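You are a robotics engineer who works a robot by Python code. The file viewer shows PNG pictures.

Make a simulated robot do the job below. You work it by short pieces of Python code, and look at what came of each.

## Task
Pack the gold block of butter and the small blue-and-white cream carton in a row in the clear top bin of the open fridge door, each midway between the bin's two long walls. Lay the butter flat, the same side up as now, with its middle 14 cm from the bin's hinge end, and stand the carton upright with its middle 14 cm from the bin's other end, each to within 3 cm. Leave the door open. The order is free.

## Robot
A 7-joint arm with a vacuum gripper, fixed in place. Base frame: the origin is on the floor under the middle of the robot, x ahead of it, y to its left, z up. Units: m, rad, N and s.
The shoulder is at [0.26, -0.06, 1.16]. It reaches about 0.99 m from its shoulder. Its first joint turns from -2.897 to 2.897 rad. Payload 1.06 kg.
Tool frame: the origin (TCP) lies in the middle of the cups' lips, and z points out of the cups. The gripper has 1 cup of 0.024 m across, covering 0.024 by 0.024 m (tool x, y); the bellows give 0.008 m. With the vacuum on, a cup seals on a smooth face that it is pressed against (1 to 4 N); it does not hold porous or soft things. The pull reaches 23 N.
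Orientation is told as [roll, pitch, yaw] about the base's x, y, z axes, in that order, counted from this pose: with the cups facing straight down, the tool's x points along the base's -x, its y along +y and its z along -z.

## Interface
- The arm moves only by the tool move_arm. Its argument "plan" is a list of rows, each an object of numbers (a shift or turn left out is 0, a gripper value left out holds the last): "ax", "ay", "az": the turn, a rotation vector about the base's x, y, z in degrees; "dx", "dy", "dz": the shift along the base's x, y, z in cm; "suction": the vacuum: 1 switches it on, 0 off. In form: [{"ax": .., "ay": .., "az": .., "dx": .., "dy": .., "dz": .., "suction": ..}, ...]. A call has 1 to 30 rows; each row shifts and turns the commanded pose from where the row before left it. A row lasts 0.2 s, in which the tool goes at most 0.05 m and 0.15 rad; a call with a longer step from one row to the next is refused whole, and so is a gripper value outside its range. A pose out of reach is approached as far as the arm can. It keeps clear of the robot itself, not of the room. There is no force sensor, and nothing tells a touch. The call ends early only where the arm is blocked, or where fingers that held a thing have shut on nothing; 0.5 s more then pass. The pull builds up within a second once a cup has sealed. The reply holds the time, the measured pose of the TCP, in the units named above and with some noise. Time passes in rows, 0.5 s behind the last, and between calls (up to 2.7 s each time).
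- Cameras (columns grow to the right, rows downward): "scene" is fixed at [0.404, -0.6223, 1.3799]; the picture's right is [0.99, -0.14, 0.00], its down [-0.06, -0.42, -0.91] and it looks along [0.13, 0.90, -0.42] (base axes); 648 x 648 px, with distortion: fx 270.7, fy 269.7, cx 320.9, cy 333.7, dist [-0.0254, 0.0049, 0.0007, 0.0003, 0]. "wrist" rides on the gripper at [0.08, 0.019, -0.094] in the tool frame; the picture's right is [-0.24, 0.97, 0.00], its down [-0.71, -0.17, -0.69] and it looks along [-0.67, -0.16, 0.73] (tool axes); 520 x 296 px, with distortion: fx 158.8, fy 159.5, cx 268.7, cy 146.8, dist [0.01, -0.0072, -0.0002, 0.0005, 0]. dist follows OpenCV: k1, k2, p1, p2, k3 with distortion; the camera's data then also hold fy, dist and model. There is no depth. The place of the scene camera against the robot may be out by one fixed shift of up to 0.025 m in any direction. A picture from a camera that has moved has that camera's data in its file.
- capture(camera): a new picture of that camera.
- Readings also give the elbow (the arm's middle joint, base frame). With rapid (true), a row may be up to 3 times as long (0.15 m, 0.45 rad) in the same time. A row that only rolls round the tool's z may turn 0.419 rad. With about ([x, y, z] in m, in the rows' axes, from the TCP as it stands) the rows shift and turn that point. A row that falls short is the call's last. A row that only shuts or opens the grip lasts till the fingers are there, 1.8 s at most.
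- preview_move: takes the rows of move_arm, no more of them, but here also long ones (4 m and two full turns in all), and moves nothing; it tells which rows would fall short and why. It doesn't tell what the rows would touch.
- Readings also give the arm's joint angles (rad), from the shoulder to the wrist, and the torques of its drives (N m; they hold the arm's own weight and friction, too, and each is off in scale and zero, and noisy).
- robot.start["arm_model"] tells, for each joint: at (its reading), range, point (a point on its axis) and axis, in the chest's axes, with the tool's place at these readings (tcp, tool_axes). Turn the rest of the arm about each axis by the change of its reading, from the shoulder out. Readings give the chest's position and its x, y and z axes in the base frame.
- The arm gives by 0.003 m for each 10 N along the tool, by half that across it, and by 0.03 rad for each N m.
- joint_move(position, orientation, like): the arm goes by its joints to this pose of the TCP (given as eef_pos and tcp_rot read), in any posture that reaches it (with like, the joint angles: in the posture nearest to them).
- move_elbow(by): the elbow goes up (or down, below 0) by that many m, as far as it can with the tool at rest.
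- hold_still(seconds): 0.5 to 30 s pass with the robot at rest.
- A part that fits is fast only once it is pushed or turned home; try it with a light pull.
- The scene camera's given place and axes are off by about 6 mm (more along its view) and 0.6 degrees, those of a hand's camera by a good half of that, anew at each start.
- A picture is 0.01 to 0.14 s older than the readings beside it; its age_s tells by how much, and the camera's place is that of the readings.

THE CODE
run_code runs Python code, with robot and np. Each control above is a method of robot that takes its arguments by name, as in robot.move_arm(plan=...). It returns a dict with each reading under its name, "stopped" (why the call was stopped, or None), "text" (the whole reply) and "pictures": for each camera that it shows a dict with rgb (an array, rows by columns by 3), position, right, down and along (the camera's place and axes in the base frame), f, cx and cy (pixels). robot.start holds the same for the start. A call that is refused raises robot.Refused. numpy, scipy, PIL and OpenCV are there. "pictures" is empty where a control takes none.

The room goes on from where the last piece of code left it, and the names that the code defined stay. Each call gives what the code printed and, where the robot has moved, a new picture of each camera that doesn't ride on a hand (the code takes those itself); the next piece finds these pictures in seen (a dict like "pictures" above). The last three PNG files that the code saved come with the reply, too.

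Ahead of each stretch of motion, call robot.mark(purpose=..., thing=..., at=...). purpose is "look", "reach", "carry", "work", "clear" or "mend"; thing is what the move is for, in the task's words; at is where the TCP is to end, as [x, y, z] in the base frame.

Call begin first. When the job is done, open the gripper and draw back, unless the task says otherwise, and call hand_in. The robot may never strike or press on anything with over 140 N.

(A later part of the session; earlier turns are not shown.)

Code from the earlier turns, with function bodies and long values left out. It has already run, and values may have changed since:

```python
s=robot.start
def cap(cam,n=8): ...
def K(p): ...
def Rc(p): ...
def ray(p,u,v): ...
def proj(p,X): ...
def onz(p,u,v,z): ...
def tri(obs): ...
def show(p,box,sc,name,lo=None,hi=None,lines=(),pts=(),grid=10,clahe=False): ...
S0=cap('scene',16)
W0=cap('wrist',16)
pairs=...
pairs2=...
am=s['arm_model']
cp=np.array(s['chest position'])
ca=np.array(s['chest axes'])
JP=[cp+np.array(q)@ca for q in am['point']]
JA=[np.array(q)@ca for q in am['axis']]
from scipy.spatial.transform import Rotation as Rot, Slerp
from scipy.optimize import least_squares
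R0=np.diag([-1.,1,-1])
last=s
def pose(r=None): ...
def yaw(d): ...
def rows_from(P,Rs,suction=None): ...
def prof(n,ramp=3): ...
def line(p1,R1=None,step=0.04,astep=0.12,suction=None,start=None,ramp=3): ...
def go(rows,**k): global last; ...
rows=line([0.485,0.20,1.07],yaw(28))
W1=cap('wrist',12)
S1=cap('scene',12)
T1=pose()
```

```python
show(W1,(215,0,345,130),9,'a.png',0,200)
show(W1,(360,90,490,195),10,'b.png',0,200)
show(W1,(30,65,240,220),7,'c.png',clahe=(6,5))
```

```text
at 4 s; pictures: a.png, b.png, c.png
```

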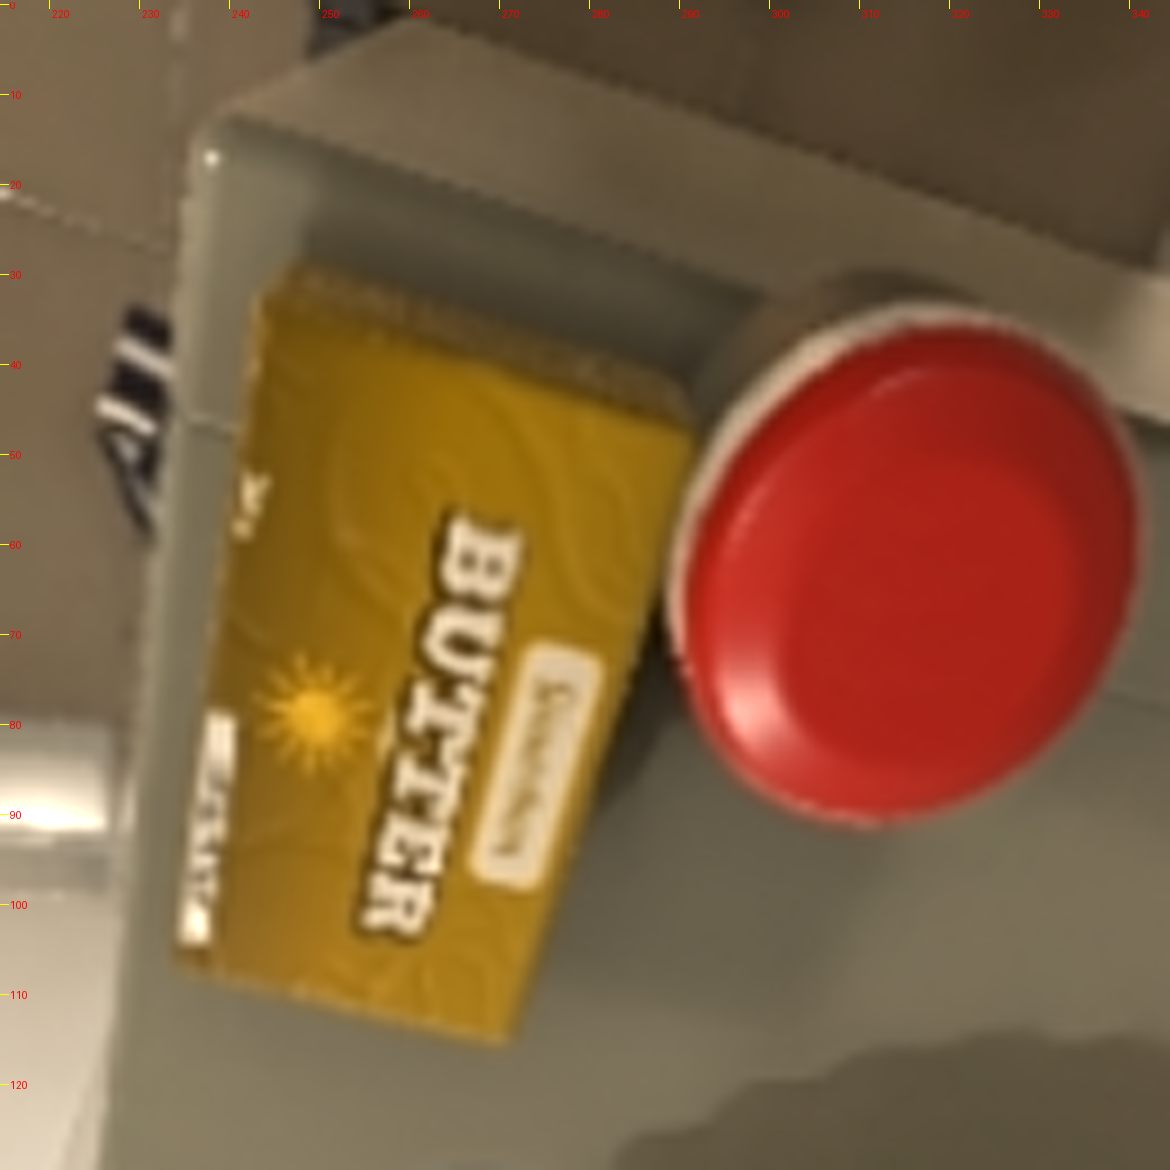

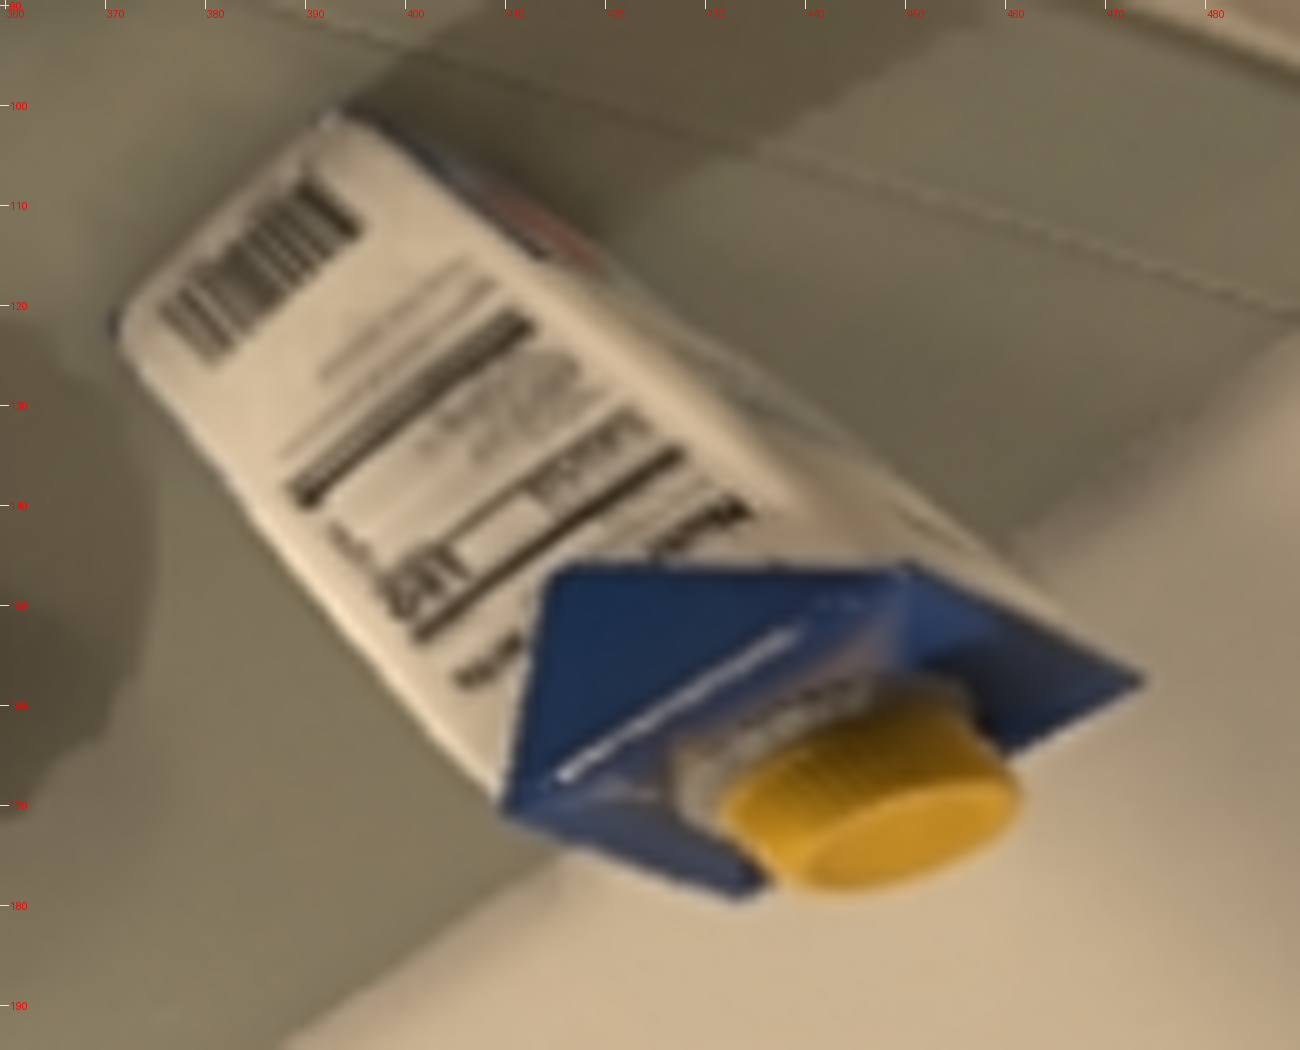

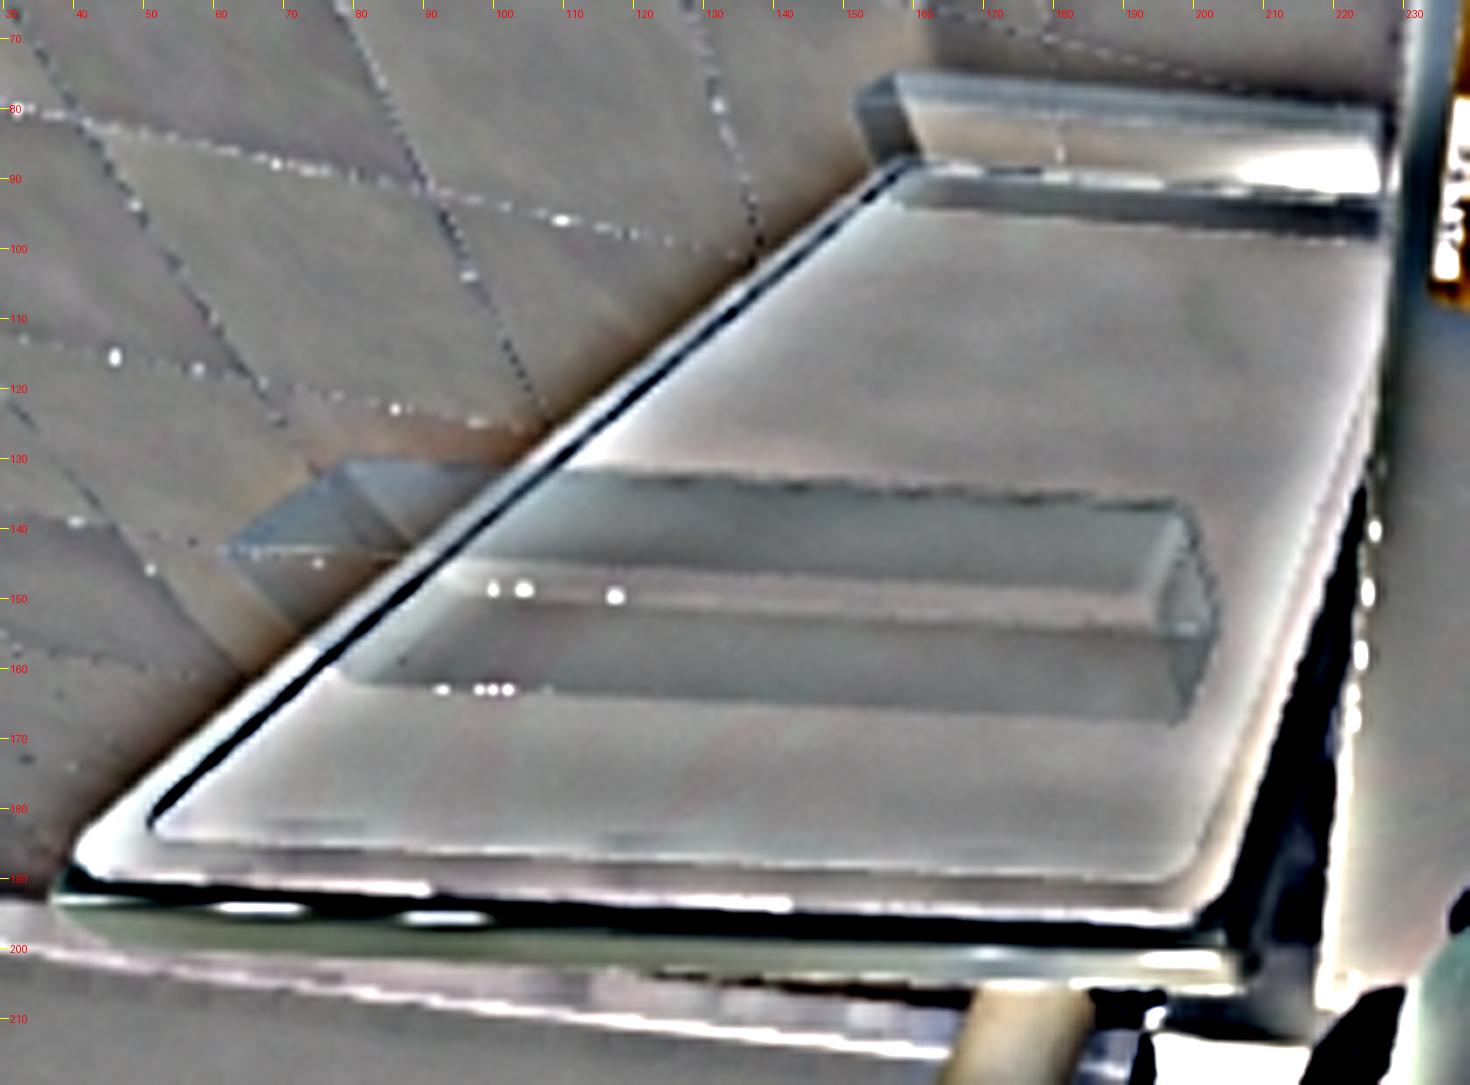

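```python
show(S1,(270,230,350,380),9,'a.png',0,200)
show(S1,(385,290,505,400),10,'b.png')
show(S1,(560,470,648,580),11,'c.png',60,220)
```

```text
at 4 s; pictures: a.png, b.png, c.png
```

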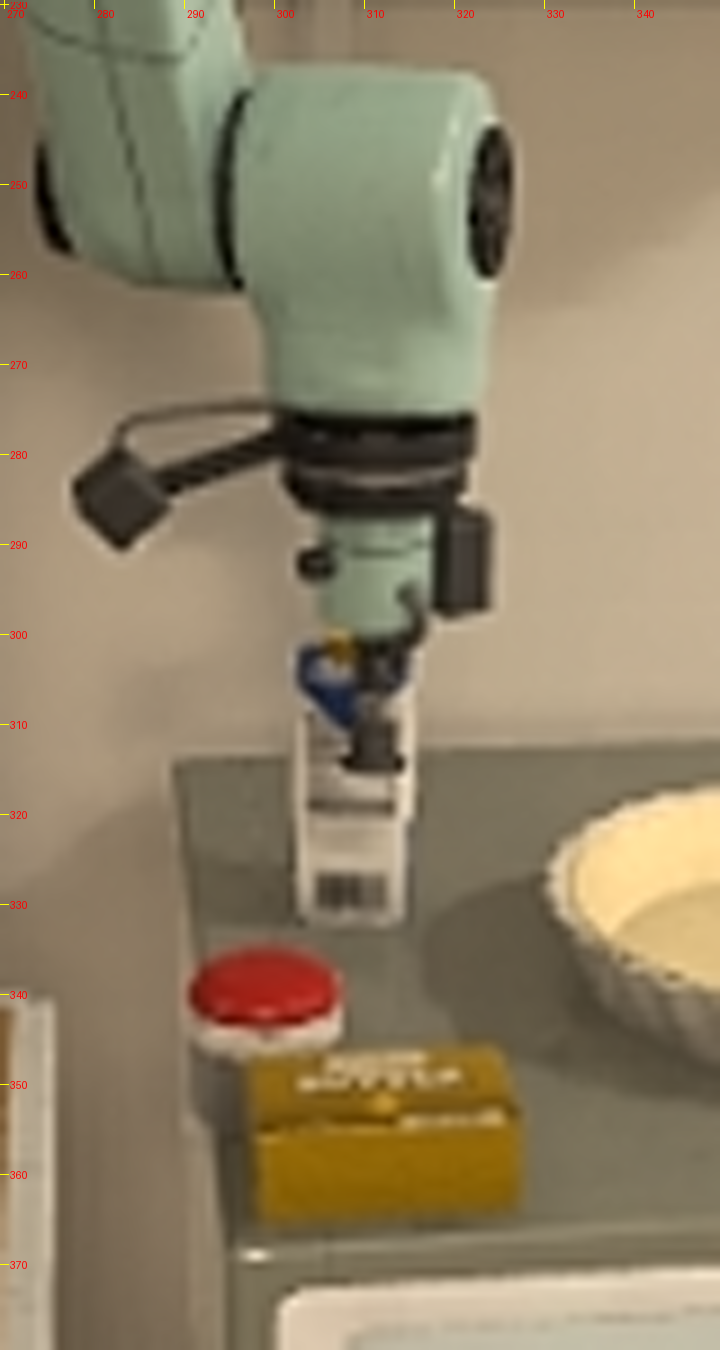

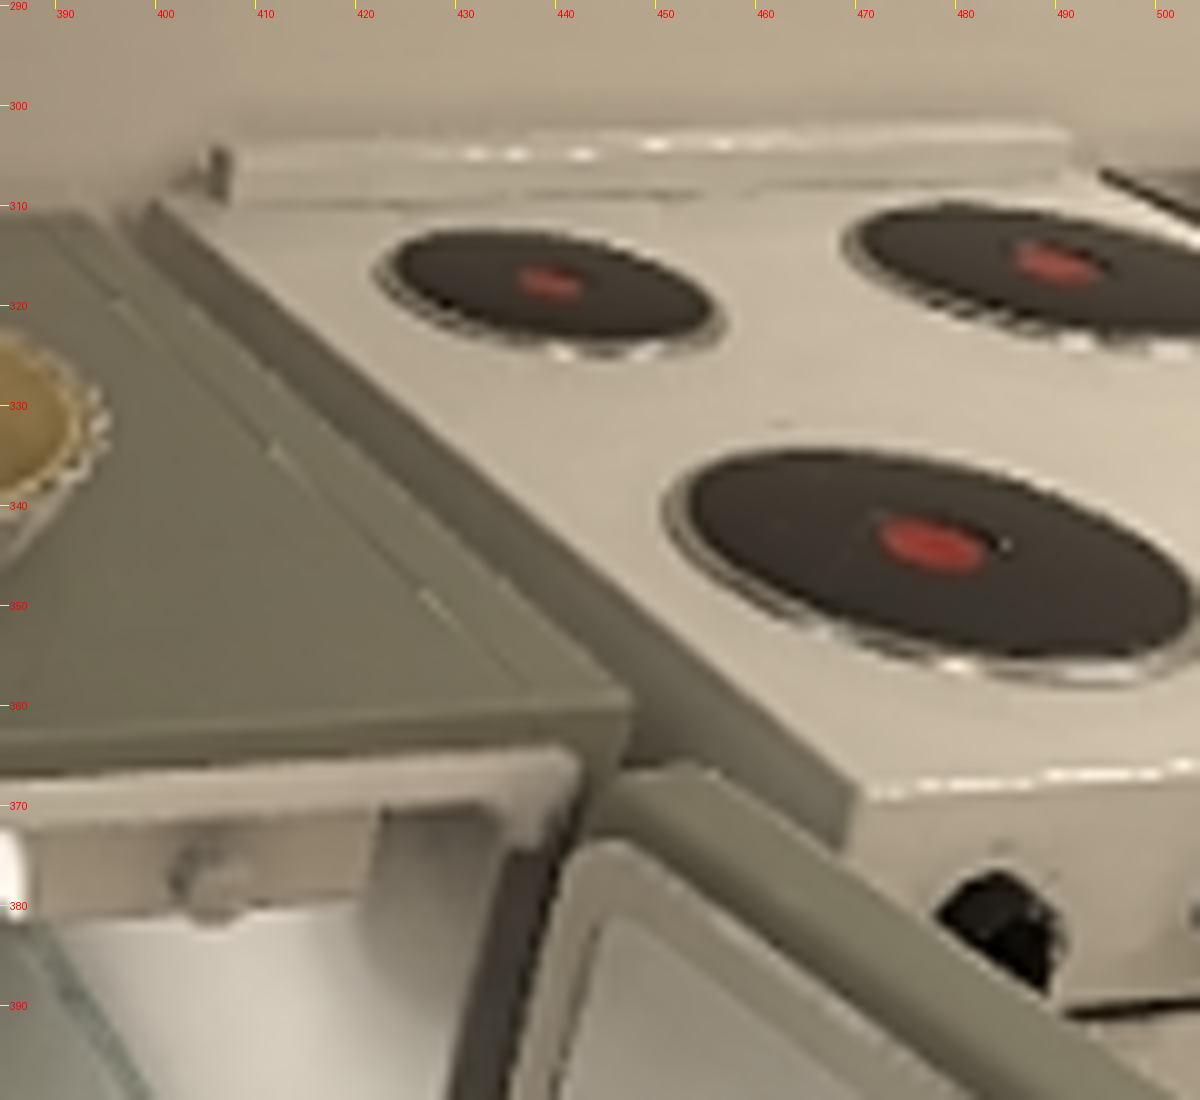

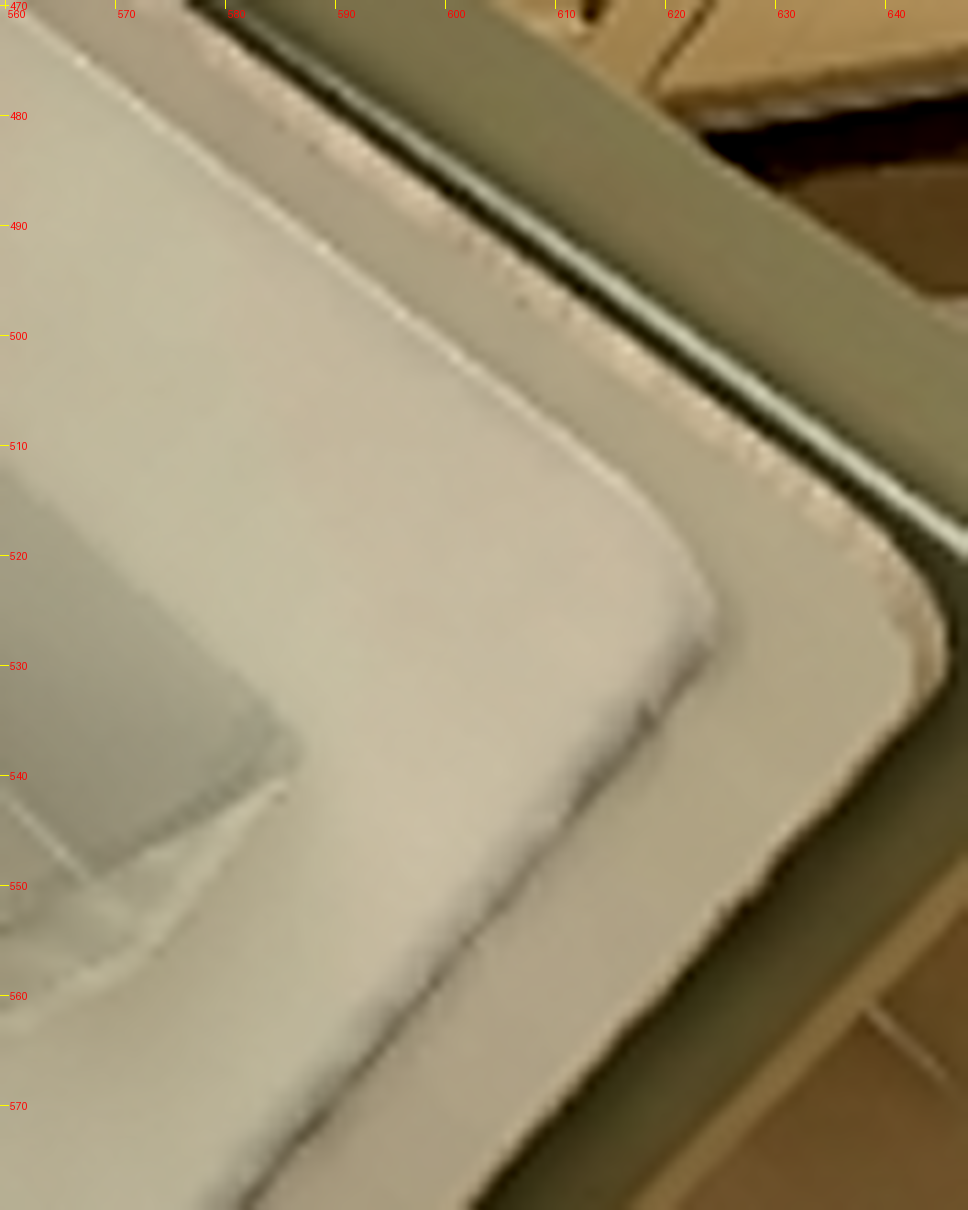

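```python
V={'S':S0,'W0':W0,'W1':W1}
PT={
'fr_corner':{'S':(447.3,359.3),'W0':(407.5,141.8),'W1':(217.8,208.5)},
'r1':{'S':(477.7,344),'W0':(417,179)},'r2':{'S':(538.3,341),'W0':(393.2,214.8)},'r3':{'S':(490,316),'W0':(465.5,207)},
'st1':{'S':(470.3,368.5),'W0':(374.8,157.2),'W1':(194.5,212.5)},'st2':{'S':(604.5,359.3),'W0':(352.3,227.5)},
'sun':{'S':(312.1,352.1),'W1':(249.3,79)},
'b_fl':{'S':(297.8,355.7),'W1':(243.5,32.5)},'b_fr':{'S':(327.5,354.3),'W1':(233.3,107.3)},
'b_bl':{'S':(297,346.7),'W1':(292,47.5)},'b_br':{'S':(325.3,345.7),'W1':(270.7,115.8)},
'b_flb':{'S':(298.3,365.3),'W1':(247,28)},
'c_tip':{'S':(308.4,311.2),'W1':(414.7,145.8)},'c_bl':{'S':(302.3,301.4),'W1':(474.5,157.5)},'c_br':{'S':(315.8,301.4),'W1':(433.5,180)},
'c_fl':{'S':(302.3,305.3),'W1':(450.5,146)},'c_fr':{'S':(315.3,305.3),'W1':(409.3,170.7)},
'c_cap':{'S':(308.9,300),'W1':(450.3,173)},'c_bar':{'S':(308.4,328.6),'W1':(385.6,116.5)},
'c_flb':{'S':(302.7,332.2),'W1':(393,100.3)},'c_frb':{'S':(314.3,332.2),'W1':(370.5,121.5)},
'fr_bl':{'S':(288.7,314),'W1':(510.5,105.5)},'fr_fl':{'S':(294.5,368.5),'W1':(238,12)},
'jar':{'S':(298.8,338.7),'W1':(317,64.5)},
'hbt':{'S':(445,408),'W0':(351.5,110.5),'W1':(198.5,167.7)},
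'fbt':{'S':(587.5,538),'W0':(235,150.5),'W1':(78.5,162)},
}
KNOWN=[('S',np.array(s['eef_pos']),(431.7,349.3)),('S',T1[0],(310.9,314.1)),('W0',np.array(s['eef_pos']),(267.1,141.0)),('W1',T1[0],(267.1,141.0))]
def adj(p,c):
    q=dict(p); R=Rc(p); U,_,Vt=np.linalg.svd(R); R=U@Vt
    q['position']=p['position']+R.T@c[:3]; R2=Rot.from_rotvec(c[3:6]).as_matrix()@R
    q['right'],q['down'],q['along']=R2; return q
def views(x): return {k:adj(p,x[:6] if k[0]=='S' else x[6:12]) for k,p in V.items()}
def BA():
    names=list(PT); X0=[tri([(V[k],*uv) for k,uv in PT[n].items()])[0] for n in names]
    sig=np.r_[[.013]*3,[.008]*3,[.003]*3,[.005]*3]
    def f(x):
        vv=views(x); r=list(x[:12]/sig); X=x[12:].reshape(-1,3)
        for n,P in zip(names,X):
            for k,uv in PT[n].items(): r+=list((proj(vv[k],P)[0]-uv)/0.6)
        for k,P,uv in KNOWN: r+=list((proj(vv[k],P)[0]-uv)/0.5)
        D=dict(zip(names,X))
        for n in ['fr_bl','fr_fl','c_flb','c_frb','b_flb']: r.append((D[n][2]-D['fr_corner'][2])/0.003)
        for n in ['r2','r3']: r.append((D[n][2]-D['r1'][2])/0.001)
        r.append((D['st1'][2]-D['st2'][2])/0.001)
        return np.array(r)
    o=least_squares(f,np.r_[np.zeros(12),np.ravel(X0)],loss='soft_l1',x_scale=0.01)
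    vv=views(o.x); D=dict(zip(names,o.x[12:].reshape(-1,3)))
    print(o.cost,o.x[:12].round(4))
    for n in names: print(n,D[n].round(4),[np.round(proj(vv[k],D[n])[0]-uv,1).tolist() for k,uv in PT[n].items()])
    for k,P,uv in KNOWN: print(k,np.round(proj(vv[k],P)[0]-uv,1))
    return o.x[:12],vv,D
cal,vv,D=BA()
```

```text
13.703745215397785 [-0.0117 -0.0045  0.0019 -0.0011 -0.0097  0.0161  0.0029  0.001  -0.0019
 -0.0045 -0.003  -0.0038]
fr_corner [0.9701 0.1417 0.9045] [[0.2, -0.2], [0.0, -0.2], [-0.0, 0.0]]
r1 [1.1371 0.2111 0.9209] [[0.1, -0.1], [0.0, -0.1]]
r2 [1.4083 0.2092 0.9209] [[-0.1, -0.2], [-0.1, 0.1]]
r3 [1.4068 0.4848 0.921 ] [[0.2, 0.2], [0.1, -0.1]]
st1 [1.0048 0.0638 0.9114] [[0.3, -0.1], [0.2, -0.2], [-0.1, -0.1]]
st2 [1.5446 0.0587 0.9115] [[-0.0, 0.3], [0.2, 0.3]]
sun [0.488  0.1741 0.9453] [[0.2, -0.1], [0.0, -0.1]]
b_fl [0.4391 0.1587 0.943 ] [[0.3, -0.0], [0.0, -0.1]]
b_fr [0.5374 0.1572 0.9433] [[0.2, -0.1], [0.0, -0.1]]
b_bl [0.4389 0.2175 0.9455] [[-0.2, 0.0], [-0.0, 0.1]]
b_br [0.5382 0.2177 0.9431] [[-0.3, 0.2], [-0.0, 0.1]]
b_flb [0.4392 0.1591 0.9053] [[-0.0, 0.1], [0.0, 0.0]]
c_tip [0.4998 0.4176 1.0013] [[-0.1, 0.1], [-0.0, 0.0]]
c_bl [0.481  0.4714 1.0284] [[0.3, -0.4], [-0.0, -0.1]]
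c_br [0.5375 0.4749 1.0234] [[-0.0, 0.1], [0.0, 0.0]]
c_fl [0.4761 0.4289 1.0237] [[-0.1, 0.1], [-0.0, 0.0]]
c_fr [0.5275 0.4181 1.0244] [[-0.2, 0.4], [0.0, 0.1]]
c_cap [0.5056 0.4508 1.0386] [[-0.0, 0.0], [0.0, 0.0]]
c_bar [0.5006 0.4196 0.9231] [[0.1, -0.1], [0.0, -0.0]]
c_flb [0.4768 0.4264 0.9044] [[0.0, -0.0], [0.0, -0.0]]
c_frb [0.5249 0.4174 0.905 ] [[-0.1, 0.2], [0.0, 0.1]]
fr_bl [0.4279 0.6489 0.9046] [[0.4, 0.1], [0.1, -0.1]]
fr_fl [0.4261 0.1453 0.9034] [[0.1, -0.2], [-0.0, -0.0]]
jar [0.4458 0.2502 0.9599] [[-0.7, 0.1], [-0.0, 0.1]]
hbt [0.9274 0.0397 0.7746] [[-0.5, -0.4], [-0.7, 0.6], [0.3, -0.2]]
fbt [ 0.9987 -0.3845  0.7775] [[0.2, -0.1], [0.4, -0.3], [-0.2, -0.4]]
S [-0.2  0.2]
S [-0.2 -0.2]
W0 [-0.6 -0.5]
W1 [0.7 1.8]
at 4 s; pictures: none, as the robot has not moved
```

```python
print(robot.capture(camera='wrist').keys())
p0,Ra=pose(s); Rt0=Ra.as_matrix()@R0
CT=Rc(s['pictures']['wrist'])@Rt0; Ct=Rt0.T@(s['pictures']['wrist']['position']-p0); print(CT,Ct)
def tcp_of(W):
    Rt=Rc(W).T@CT; return W['position']-Rt@Ct, Rot.from_matrix(Rt@R0)
for W in (W0,W1): a,b=tcp_of(W); print(a,b.as_euler('xyz'))
KNOWN=[('S',tcp_of(W0)[0],(431.7,349.3)),('S',tcp_of(W1)[0],(310.9,314.1)),('W0',tcp_of(W0)[0],(267.1,141.0))]
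cal,vv,D=BA()
def binpts(b):
    cx,cy,th,L,Wd,z0,z1=b; u=np.array([np.cos(th),np.sin(th),0]); n=np.array([-np.sin(th),np.cos(th),0])
    return {e+f+g:np.array([cx,cy,z])+se*u*L/2+sf*n*Wd/2 for e,se in (('h',-1),('f',1)) for f,sf in (('f',-1),('b',1)) for g,z in (('b',z0),('t',z1))}
EDG=[('hfb','ffb'),('hft','fft'),('hbb','fbb'),('hbt','fbt'),('hfb','hbb'),('hft','hbt'),('ffb','fbb'),('fft','fbt'),('hfb','hft'),('hbb','hbt'),('ffb','fft'),('fbb','fbt')]
BO={k:{'S':a,'W0':b} for k,(a,b) in pairs.items()}
for k,uv in {'hbt':(198.5,167.7),'fbt':(78.5,162),'hbb':(203.8,154),'fbb':(93,149),'fft':(61,143),'ffb':(78,130),'hft':(193.5,149),'hfb':(199,136)}.items(): BO[k]['W1']=uv
def fb(b):
    P=binpts(b); return np.concatenate([proj(vv[k],P[n])[0]-uv for n in BO for k,uv in BO[n].items()])
o=least_squares(fb,[0.92,-0.18,-1.41,0.43,0.09,0.7,0.77],loss='soft_l1',x_scale=.01); B=o.x; print(B.round(4),np.degrees(B[2]),o.fun.round(1))
def binlines(b): P=binpts(b); return [(P[a],P[c]) for a,c in EDG]
show(vv['S'],(405,390,610,590),6,'a.png',clahe=(6,6),lines=binlines(B))
show(vv['W0'],(210,60,380,170),8,'b.png',clahe=(6,5),lines=binlines(B))
show(vv['W1'],(50,110,220,190),8,'c.png',clahe=(6,5),lines=binlines(B))
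```

```text
dict_keys(['stopped', 'text', 'taken', 'pictures'])
[[-2.34756328e-01  9.72071456e-01 -7.00000000e-04]
 [-7.09144782e-01 -1.71682055e-01 -6.83800000e-01]
 [-6.64821271e-01 -1.59970678e-01  7.29700000e-01]] [ 0.08023564  0.01773956 -0.0943    ]
[ 0.68660097 -0.17719313  1.13059208] [-1.38561038e-16  4.44089210e-16 -2.00000000e-03]
[0.48438589 0.19818863 1.07042168] [-0.00221495 -0.00102362  0.49147563]
9.218181736231912 [-0.0117 -0.0047  0.0026  0.0003 -0.0099  0.0163  0.0024  0.0005 -0.0011
 -0.0045 -0.003  -0.0035]
fr_corner [0.9701 0.1413 0.9035] [[0.2, -0.2], [0.0, -0.2], [-0.0, -0.0]]
r1 [1.1371 0.2108 0.9199] [[0.1, -0.0], [0.0, -0.1]]
r2 [1.4084 0.2089 0.9198] [[-0.1, -0.1], [-0.1, 0.1]]
r3 [1.4066 0.4843 0.9199] [[0.1, 0.1], [0.1, -0.1]]
st1 [1.0047 0.0634 0.9106] [[0.3, -0.1], [0.2, -0.2], [-0.2, -0.1]]
st2 [1.5444 0.0583 0.9106] [[-0.1, 0.3], [0.2, 0.3]]
sun [0.4882 0.1736 0.9445] [[0.2, -0.1], [0.0, -0.1]]
b_fl [0.4394 0.1583 0.9422] [[0.3, -0.0], [0.0, -0.1]]
b_fr [0.5376 0.1568 0.9425] [[0.2, -0.1], [0.0, -0.1]]
b_bl [0.4391 0.2171 0.9446] [[-0.2, 0.0], [-0.0, 0.1]]
b_br [0.5384 0.2173 0.9422] [[-0.2, 0.2], [-0.0, 0.1]]
b_flb [0.4394 0.1587 0.9044] [[-0.0, 0.1], [0.0, 0.0]]
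c_tip [0.5002 0.4177 1.    ] [[-0.0, 0.0], [-0.0, 0.0]]
c_bl [0.4814 0.4718 1.027 ] [[0.3, -0.5], [-0.0, -0.1]]
c_br [0.5378 0.475  1.0222] [[-0.0, 0.0], [0.0, 0.0]]
c_fl [0.4765 0.4292 1.0223] [[-0.0, 0.0], [-0.0, 0.0]]
c_fr [0.5278 0.418  1.0233] [[-0.2, 0.3], [0.0, 0.1]]
c_cap [0.506  0.451  1.0373] [[0.0, -0.0], [-0.0, -0.0]]
c_bar [0.5009 0.4195 0.9218] [[0.1, -0.1], [0.0, -0.0]]
c_flb [0.477  0.426  0.9033] [[0.0, -0.1], [-0.0, -0.0]]
c_frb [0.5251 0.4171 0.9039] [[-0.1, 0.2], [0.0, 0.1]]
fr_bl [0.4281 0.6485 0.9035] [[0.4, -0.0], [0.0, -0.1]]
fr_fl [0.4264 0.1448 0.9026] [[0.1, -0.1], [-0.0, -0.0]]
jar [0.446  0.2498 0.9589] [[-0.7, 0.1], [-0.0, 0.1]]
hbt [0.9275 0.0393 0.7738] [[-0.5, -0.4], [-0.7, 0.6], [0.2, -0.3]]
fbt [ 0.9989 -0.3847  0.7769] [[0.2, -0.1], [0.5, -0.2], [-0.2, -0.3]]
S [-0.1  0. ]
S [-0.4  0.2]
W0 [0.  0.2]
[ 0.9196 -0.1801 -1.3967  0.4271  0.0902  0.7059  0.7738] -80.02777346318159 [-0.4 -0.1 -1.1  0.6 -0.1 -0.4 -0.6  0.5 -0.4 -0.9 -0.1  0.5 -0.1 -0.5
  0.3  0.   1.4 -0.5  1.1  0.4 -0.9 -0.1  1.3 -0.3 -0.5  0.3 -1.   2.5
 -0.2  0.2 -1.4  0.1 -1.4  1.7  0.1  0.6  0.5  1.3  5.9 -0.5 -0.9  1.4
  0.9 -0.2  6.  -1.1 -0.1  1.6]
at 4 s; pictures: a.png, b.png, c.png
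```

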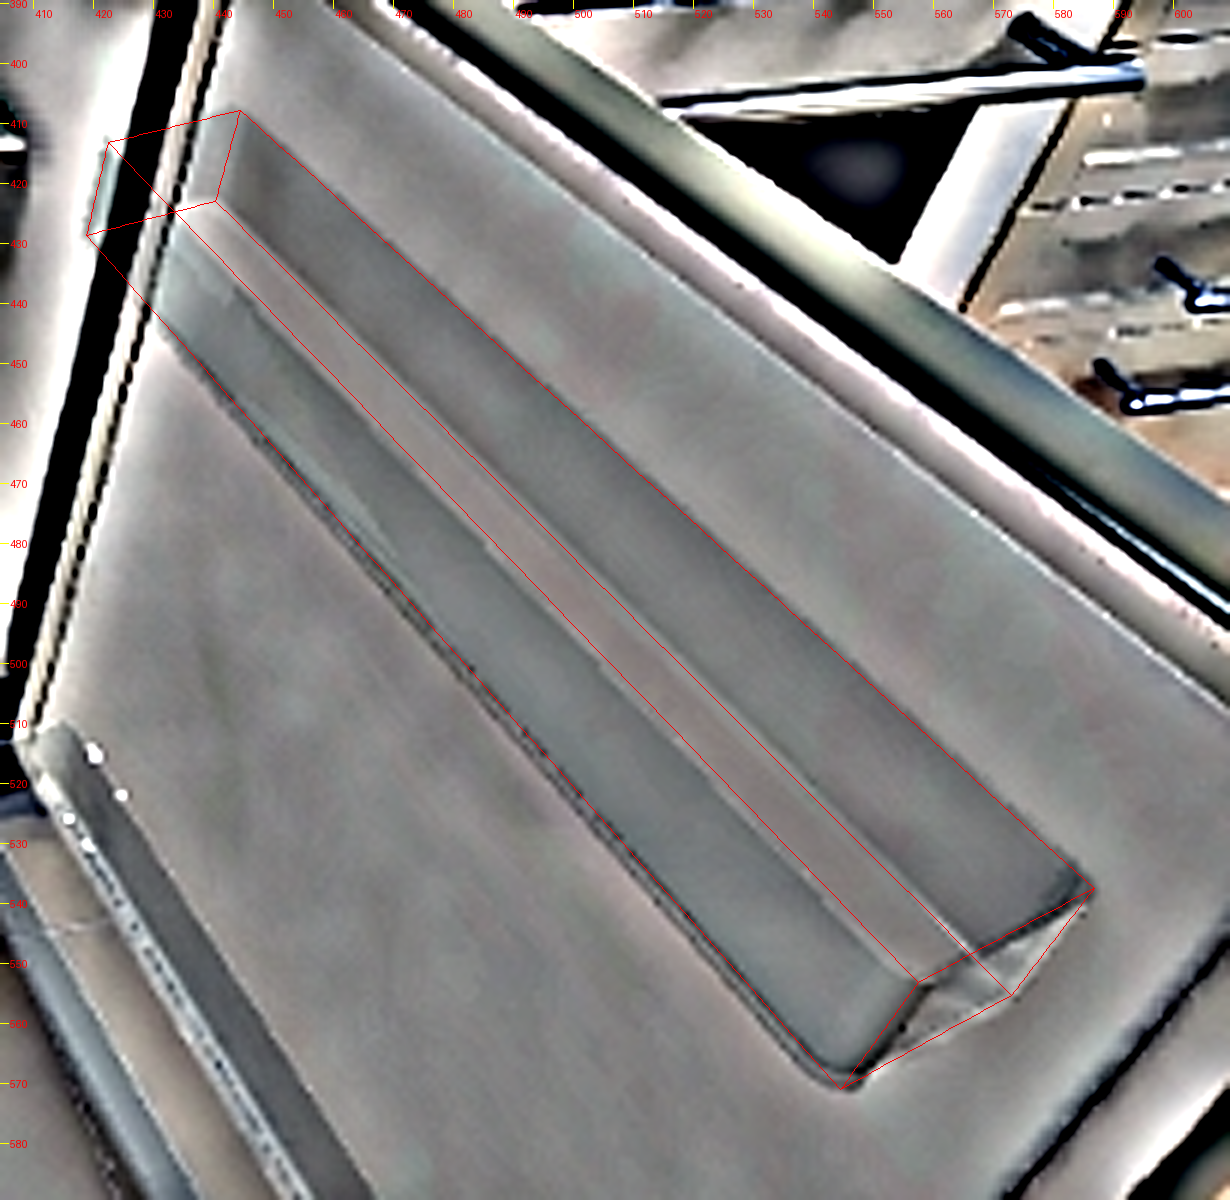

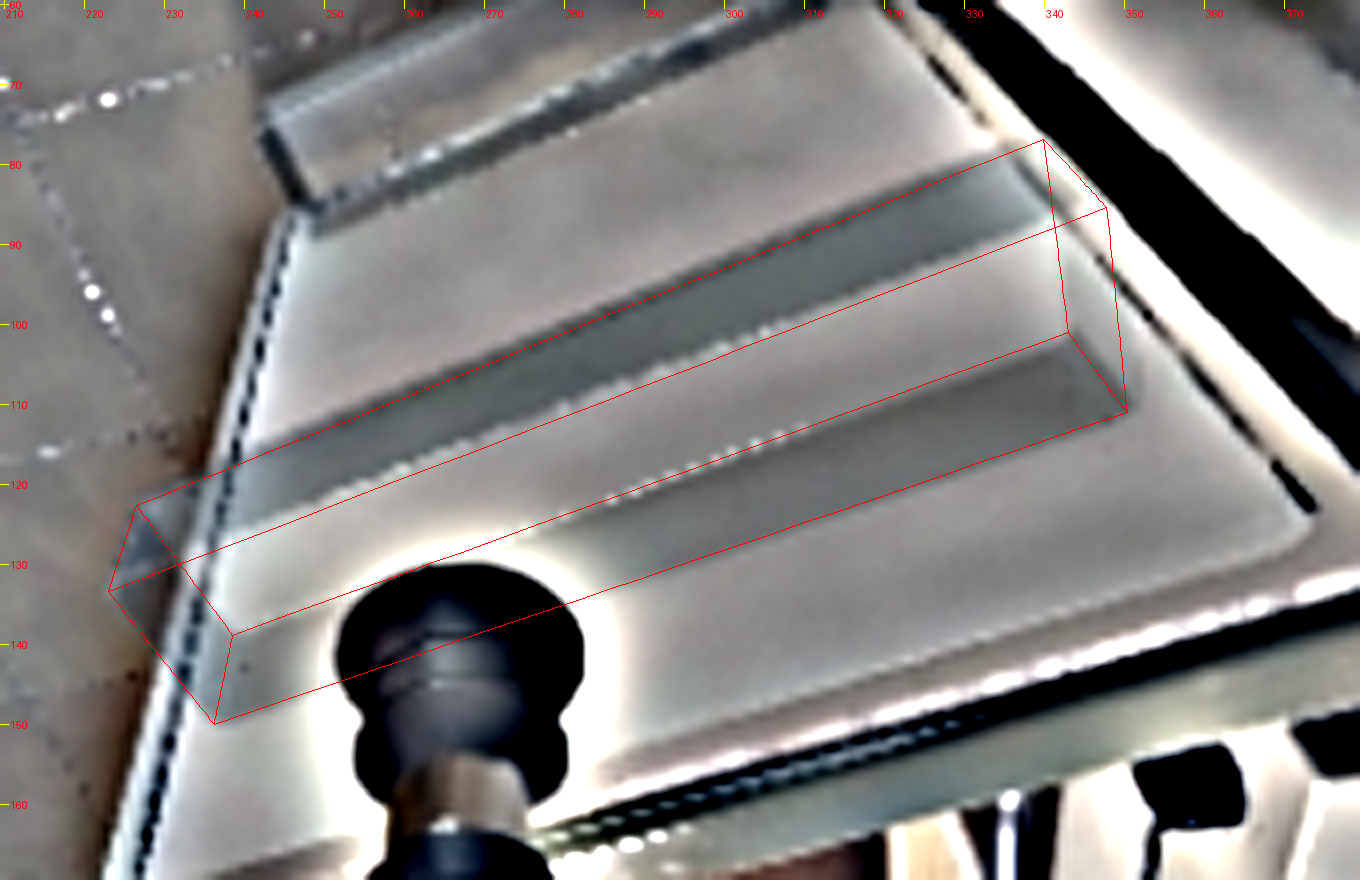

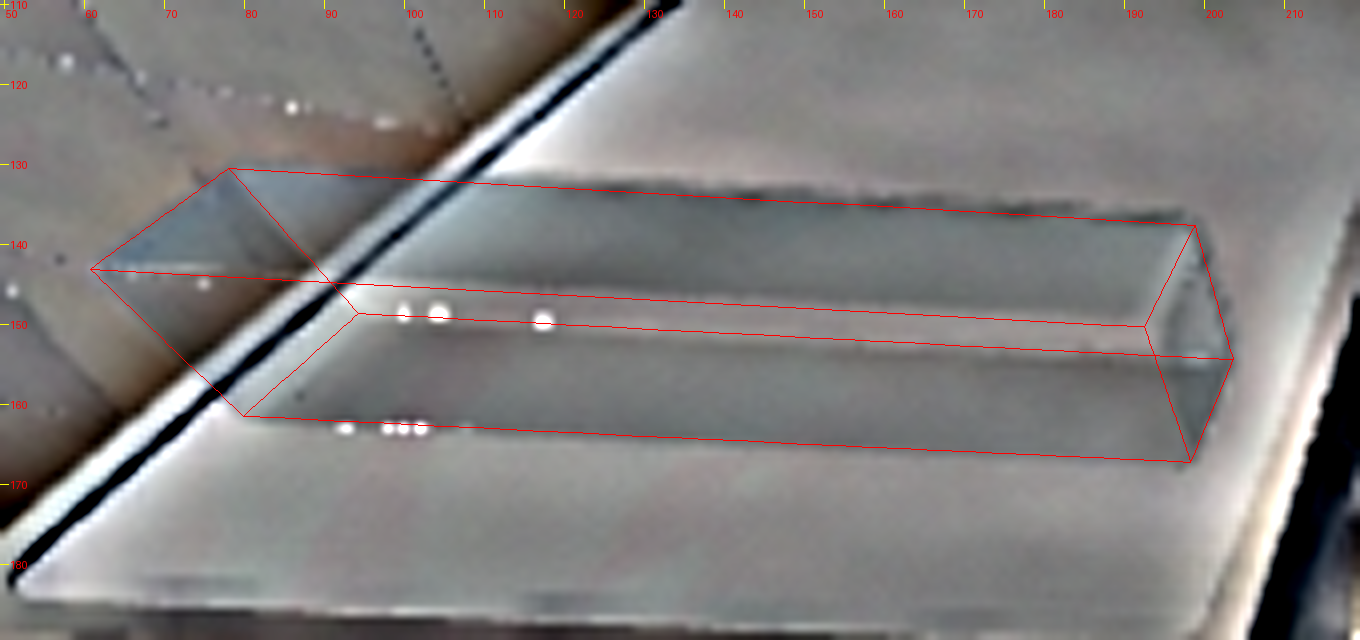

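```python
cmd=(np.array([0.485,0.20,1.07]),yaw(28))
def through(pts,R=None,suction=None):
    P=[cmd[0]]+[np.array(p,float) for p in pts]
    return rows_from(P,[cmd[1]]*len(P),suction)
tg=np.array([0.4888,0.1882,0.9390])
rows=line(tg+[0,0,0.012],start=cmd,step=0.03,ramp=2.5)+[dict(dz=-0.6,suction=1),dict(dz=-0.4),dict(dz=-0.2)]
print(len(rows))
robot.mark(purpose='reach',thing='gold block of butter',at=tg.tolist())
go(rows); cmd=(tg,cmd[1])
W2=cap('wrist',8); S2=cap('scene',8); print(tcp_of(W2)[0])
show(W2,(0,0,520,296),3,'a.png',grid=20)
show(S2,(270,290,350,380),12,'b.png',0,200)
```

```text
10
t: 6.1
eef_pos: [0.4884, 0.1878, 0.9456]
tcp_rot: [0.002, -0.001, 0.492]
joint angles: [-0.929, 0.494, 0.087, 2.569, -0.475, 0.086, 0.984]
joint torques: [-2.04, -4.67, 1.58, 1.18, 0.19, -0.47, 0.24]
elbow: [0.3959, 0.127, 1.5045]
joints allow a turn about the tool's z of: [3.665, -3.84]
chest position: [0.2604, -0.0004, 1.1595]
chest axes: [[1.0, 0.0, -0.0006], [0.0, 1.0, 0.0001], [0.0006, -0.0001, 1.0]]
[0.48841134 0.1883194  0.94263711]
at 6 s; pictures: scene, a.png, b.png
```

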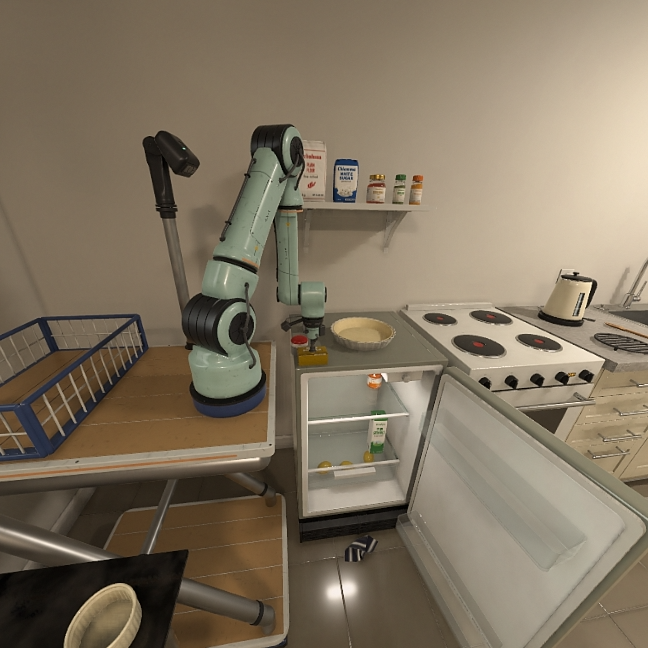

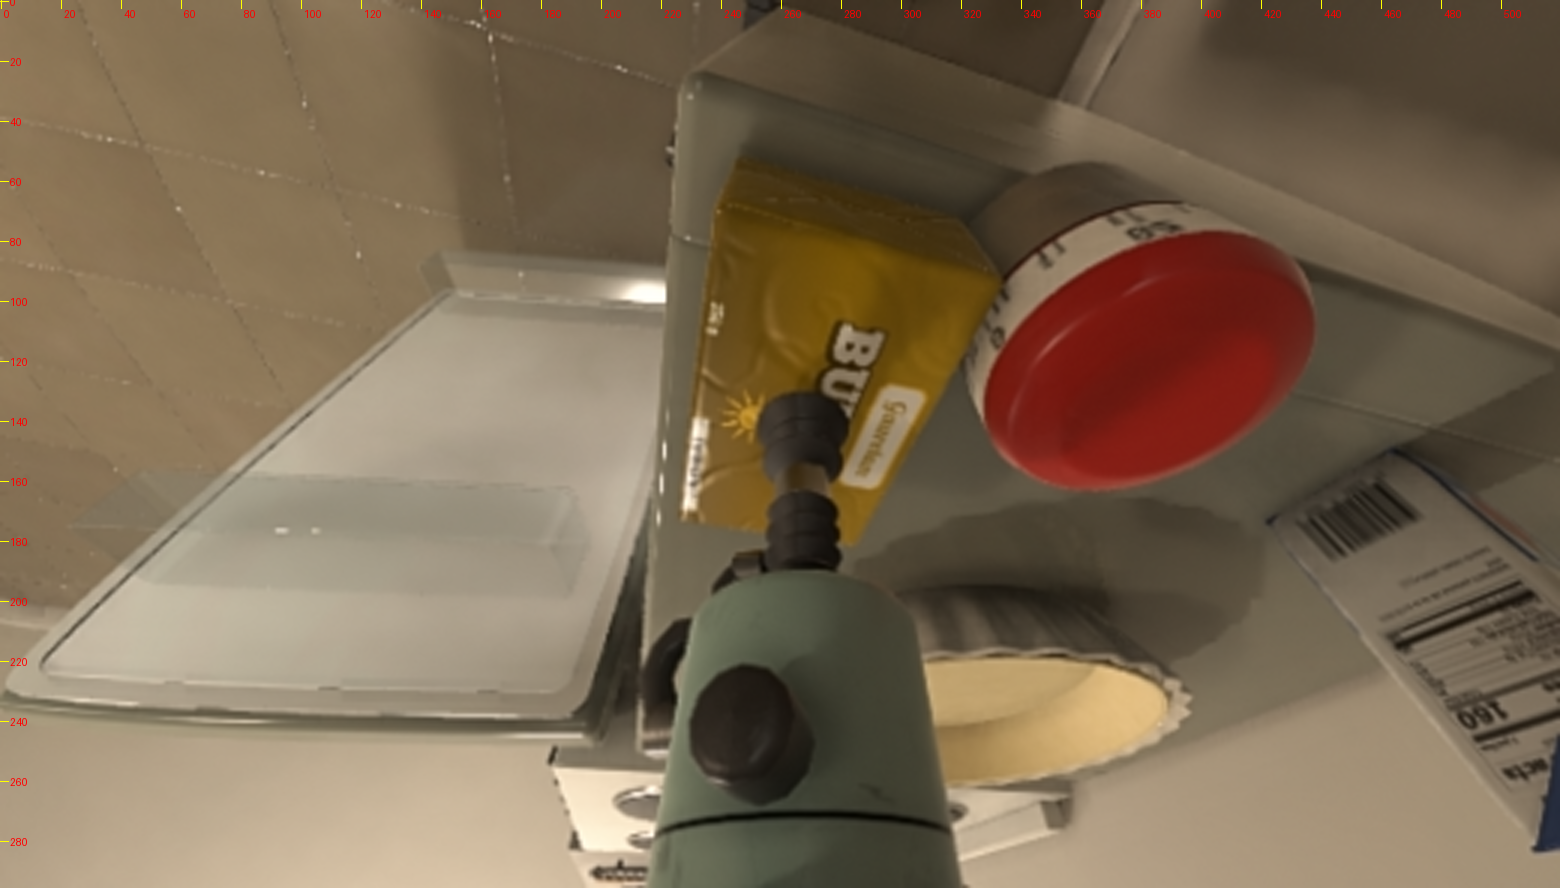

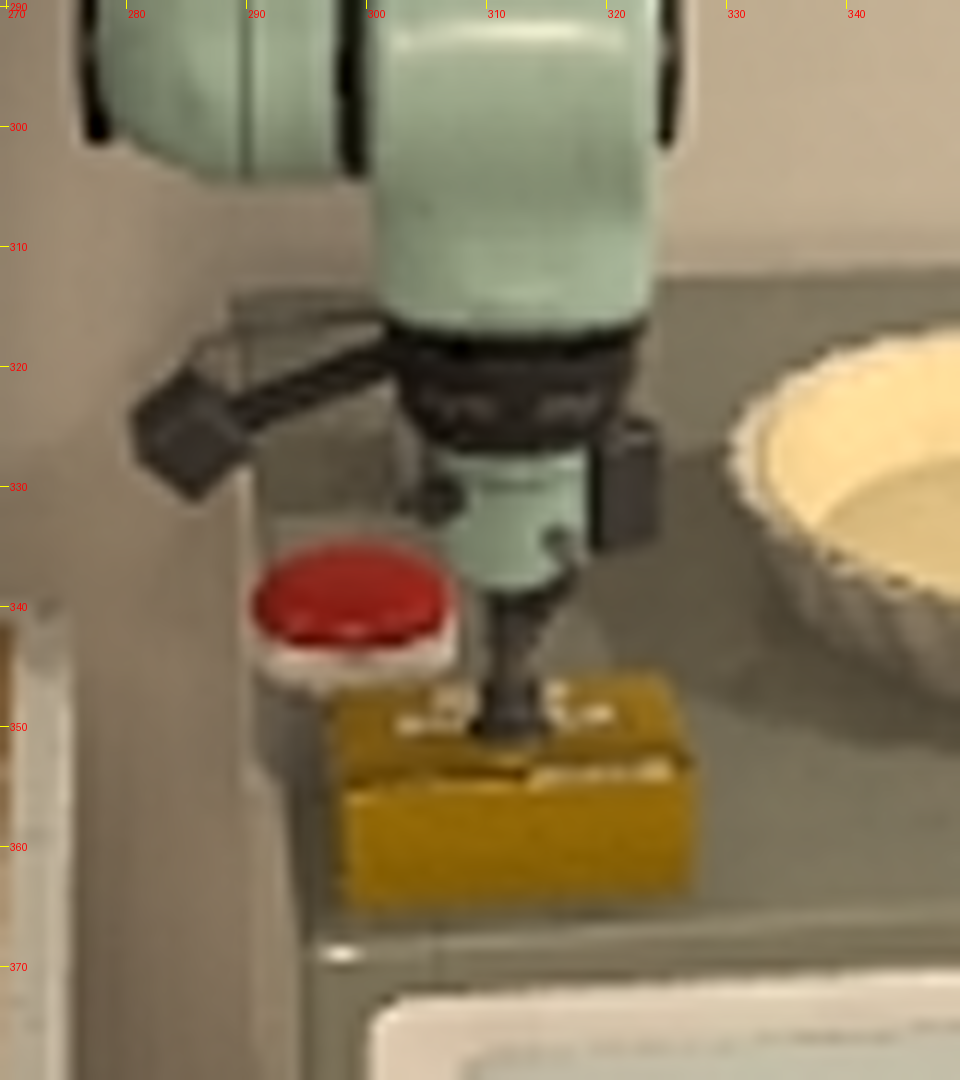

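```python
W2b=cap('wrist',8); print(tcp_of(W2b)[0], tcp_of(W2b)[1].as_euler('xyz'))
show(W2b,(215,15,345,195),7,'a.png',0,180)
show(W2b,(410,135,520,296),7,'b.png',0,180)
show(W2b,(0,140,230,265),6,'c.png',clahe=(6,5))
```

```text
[0.48841134 0.1883194  0.94263711] [ 0.00225893 -0.00349923  0.49082038]
at 6 s; pictures: a.png, b.png, c.png
```

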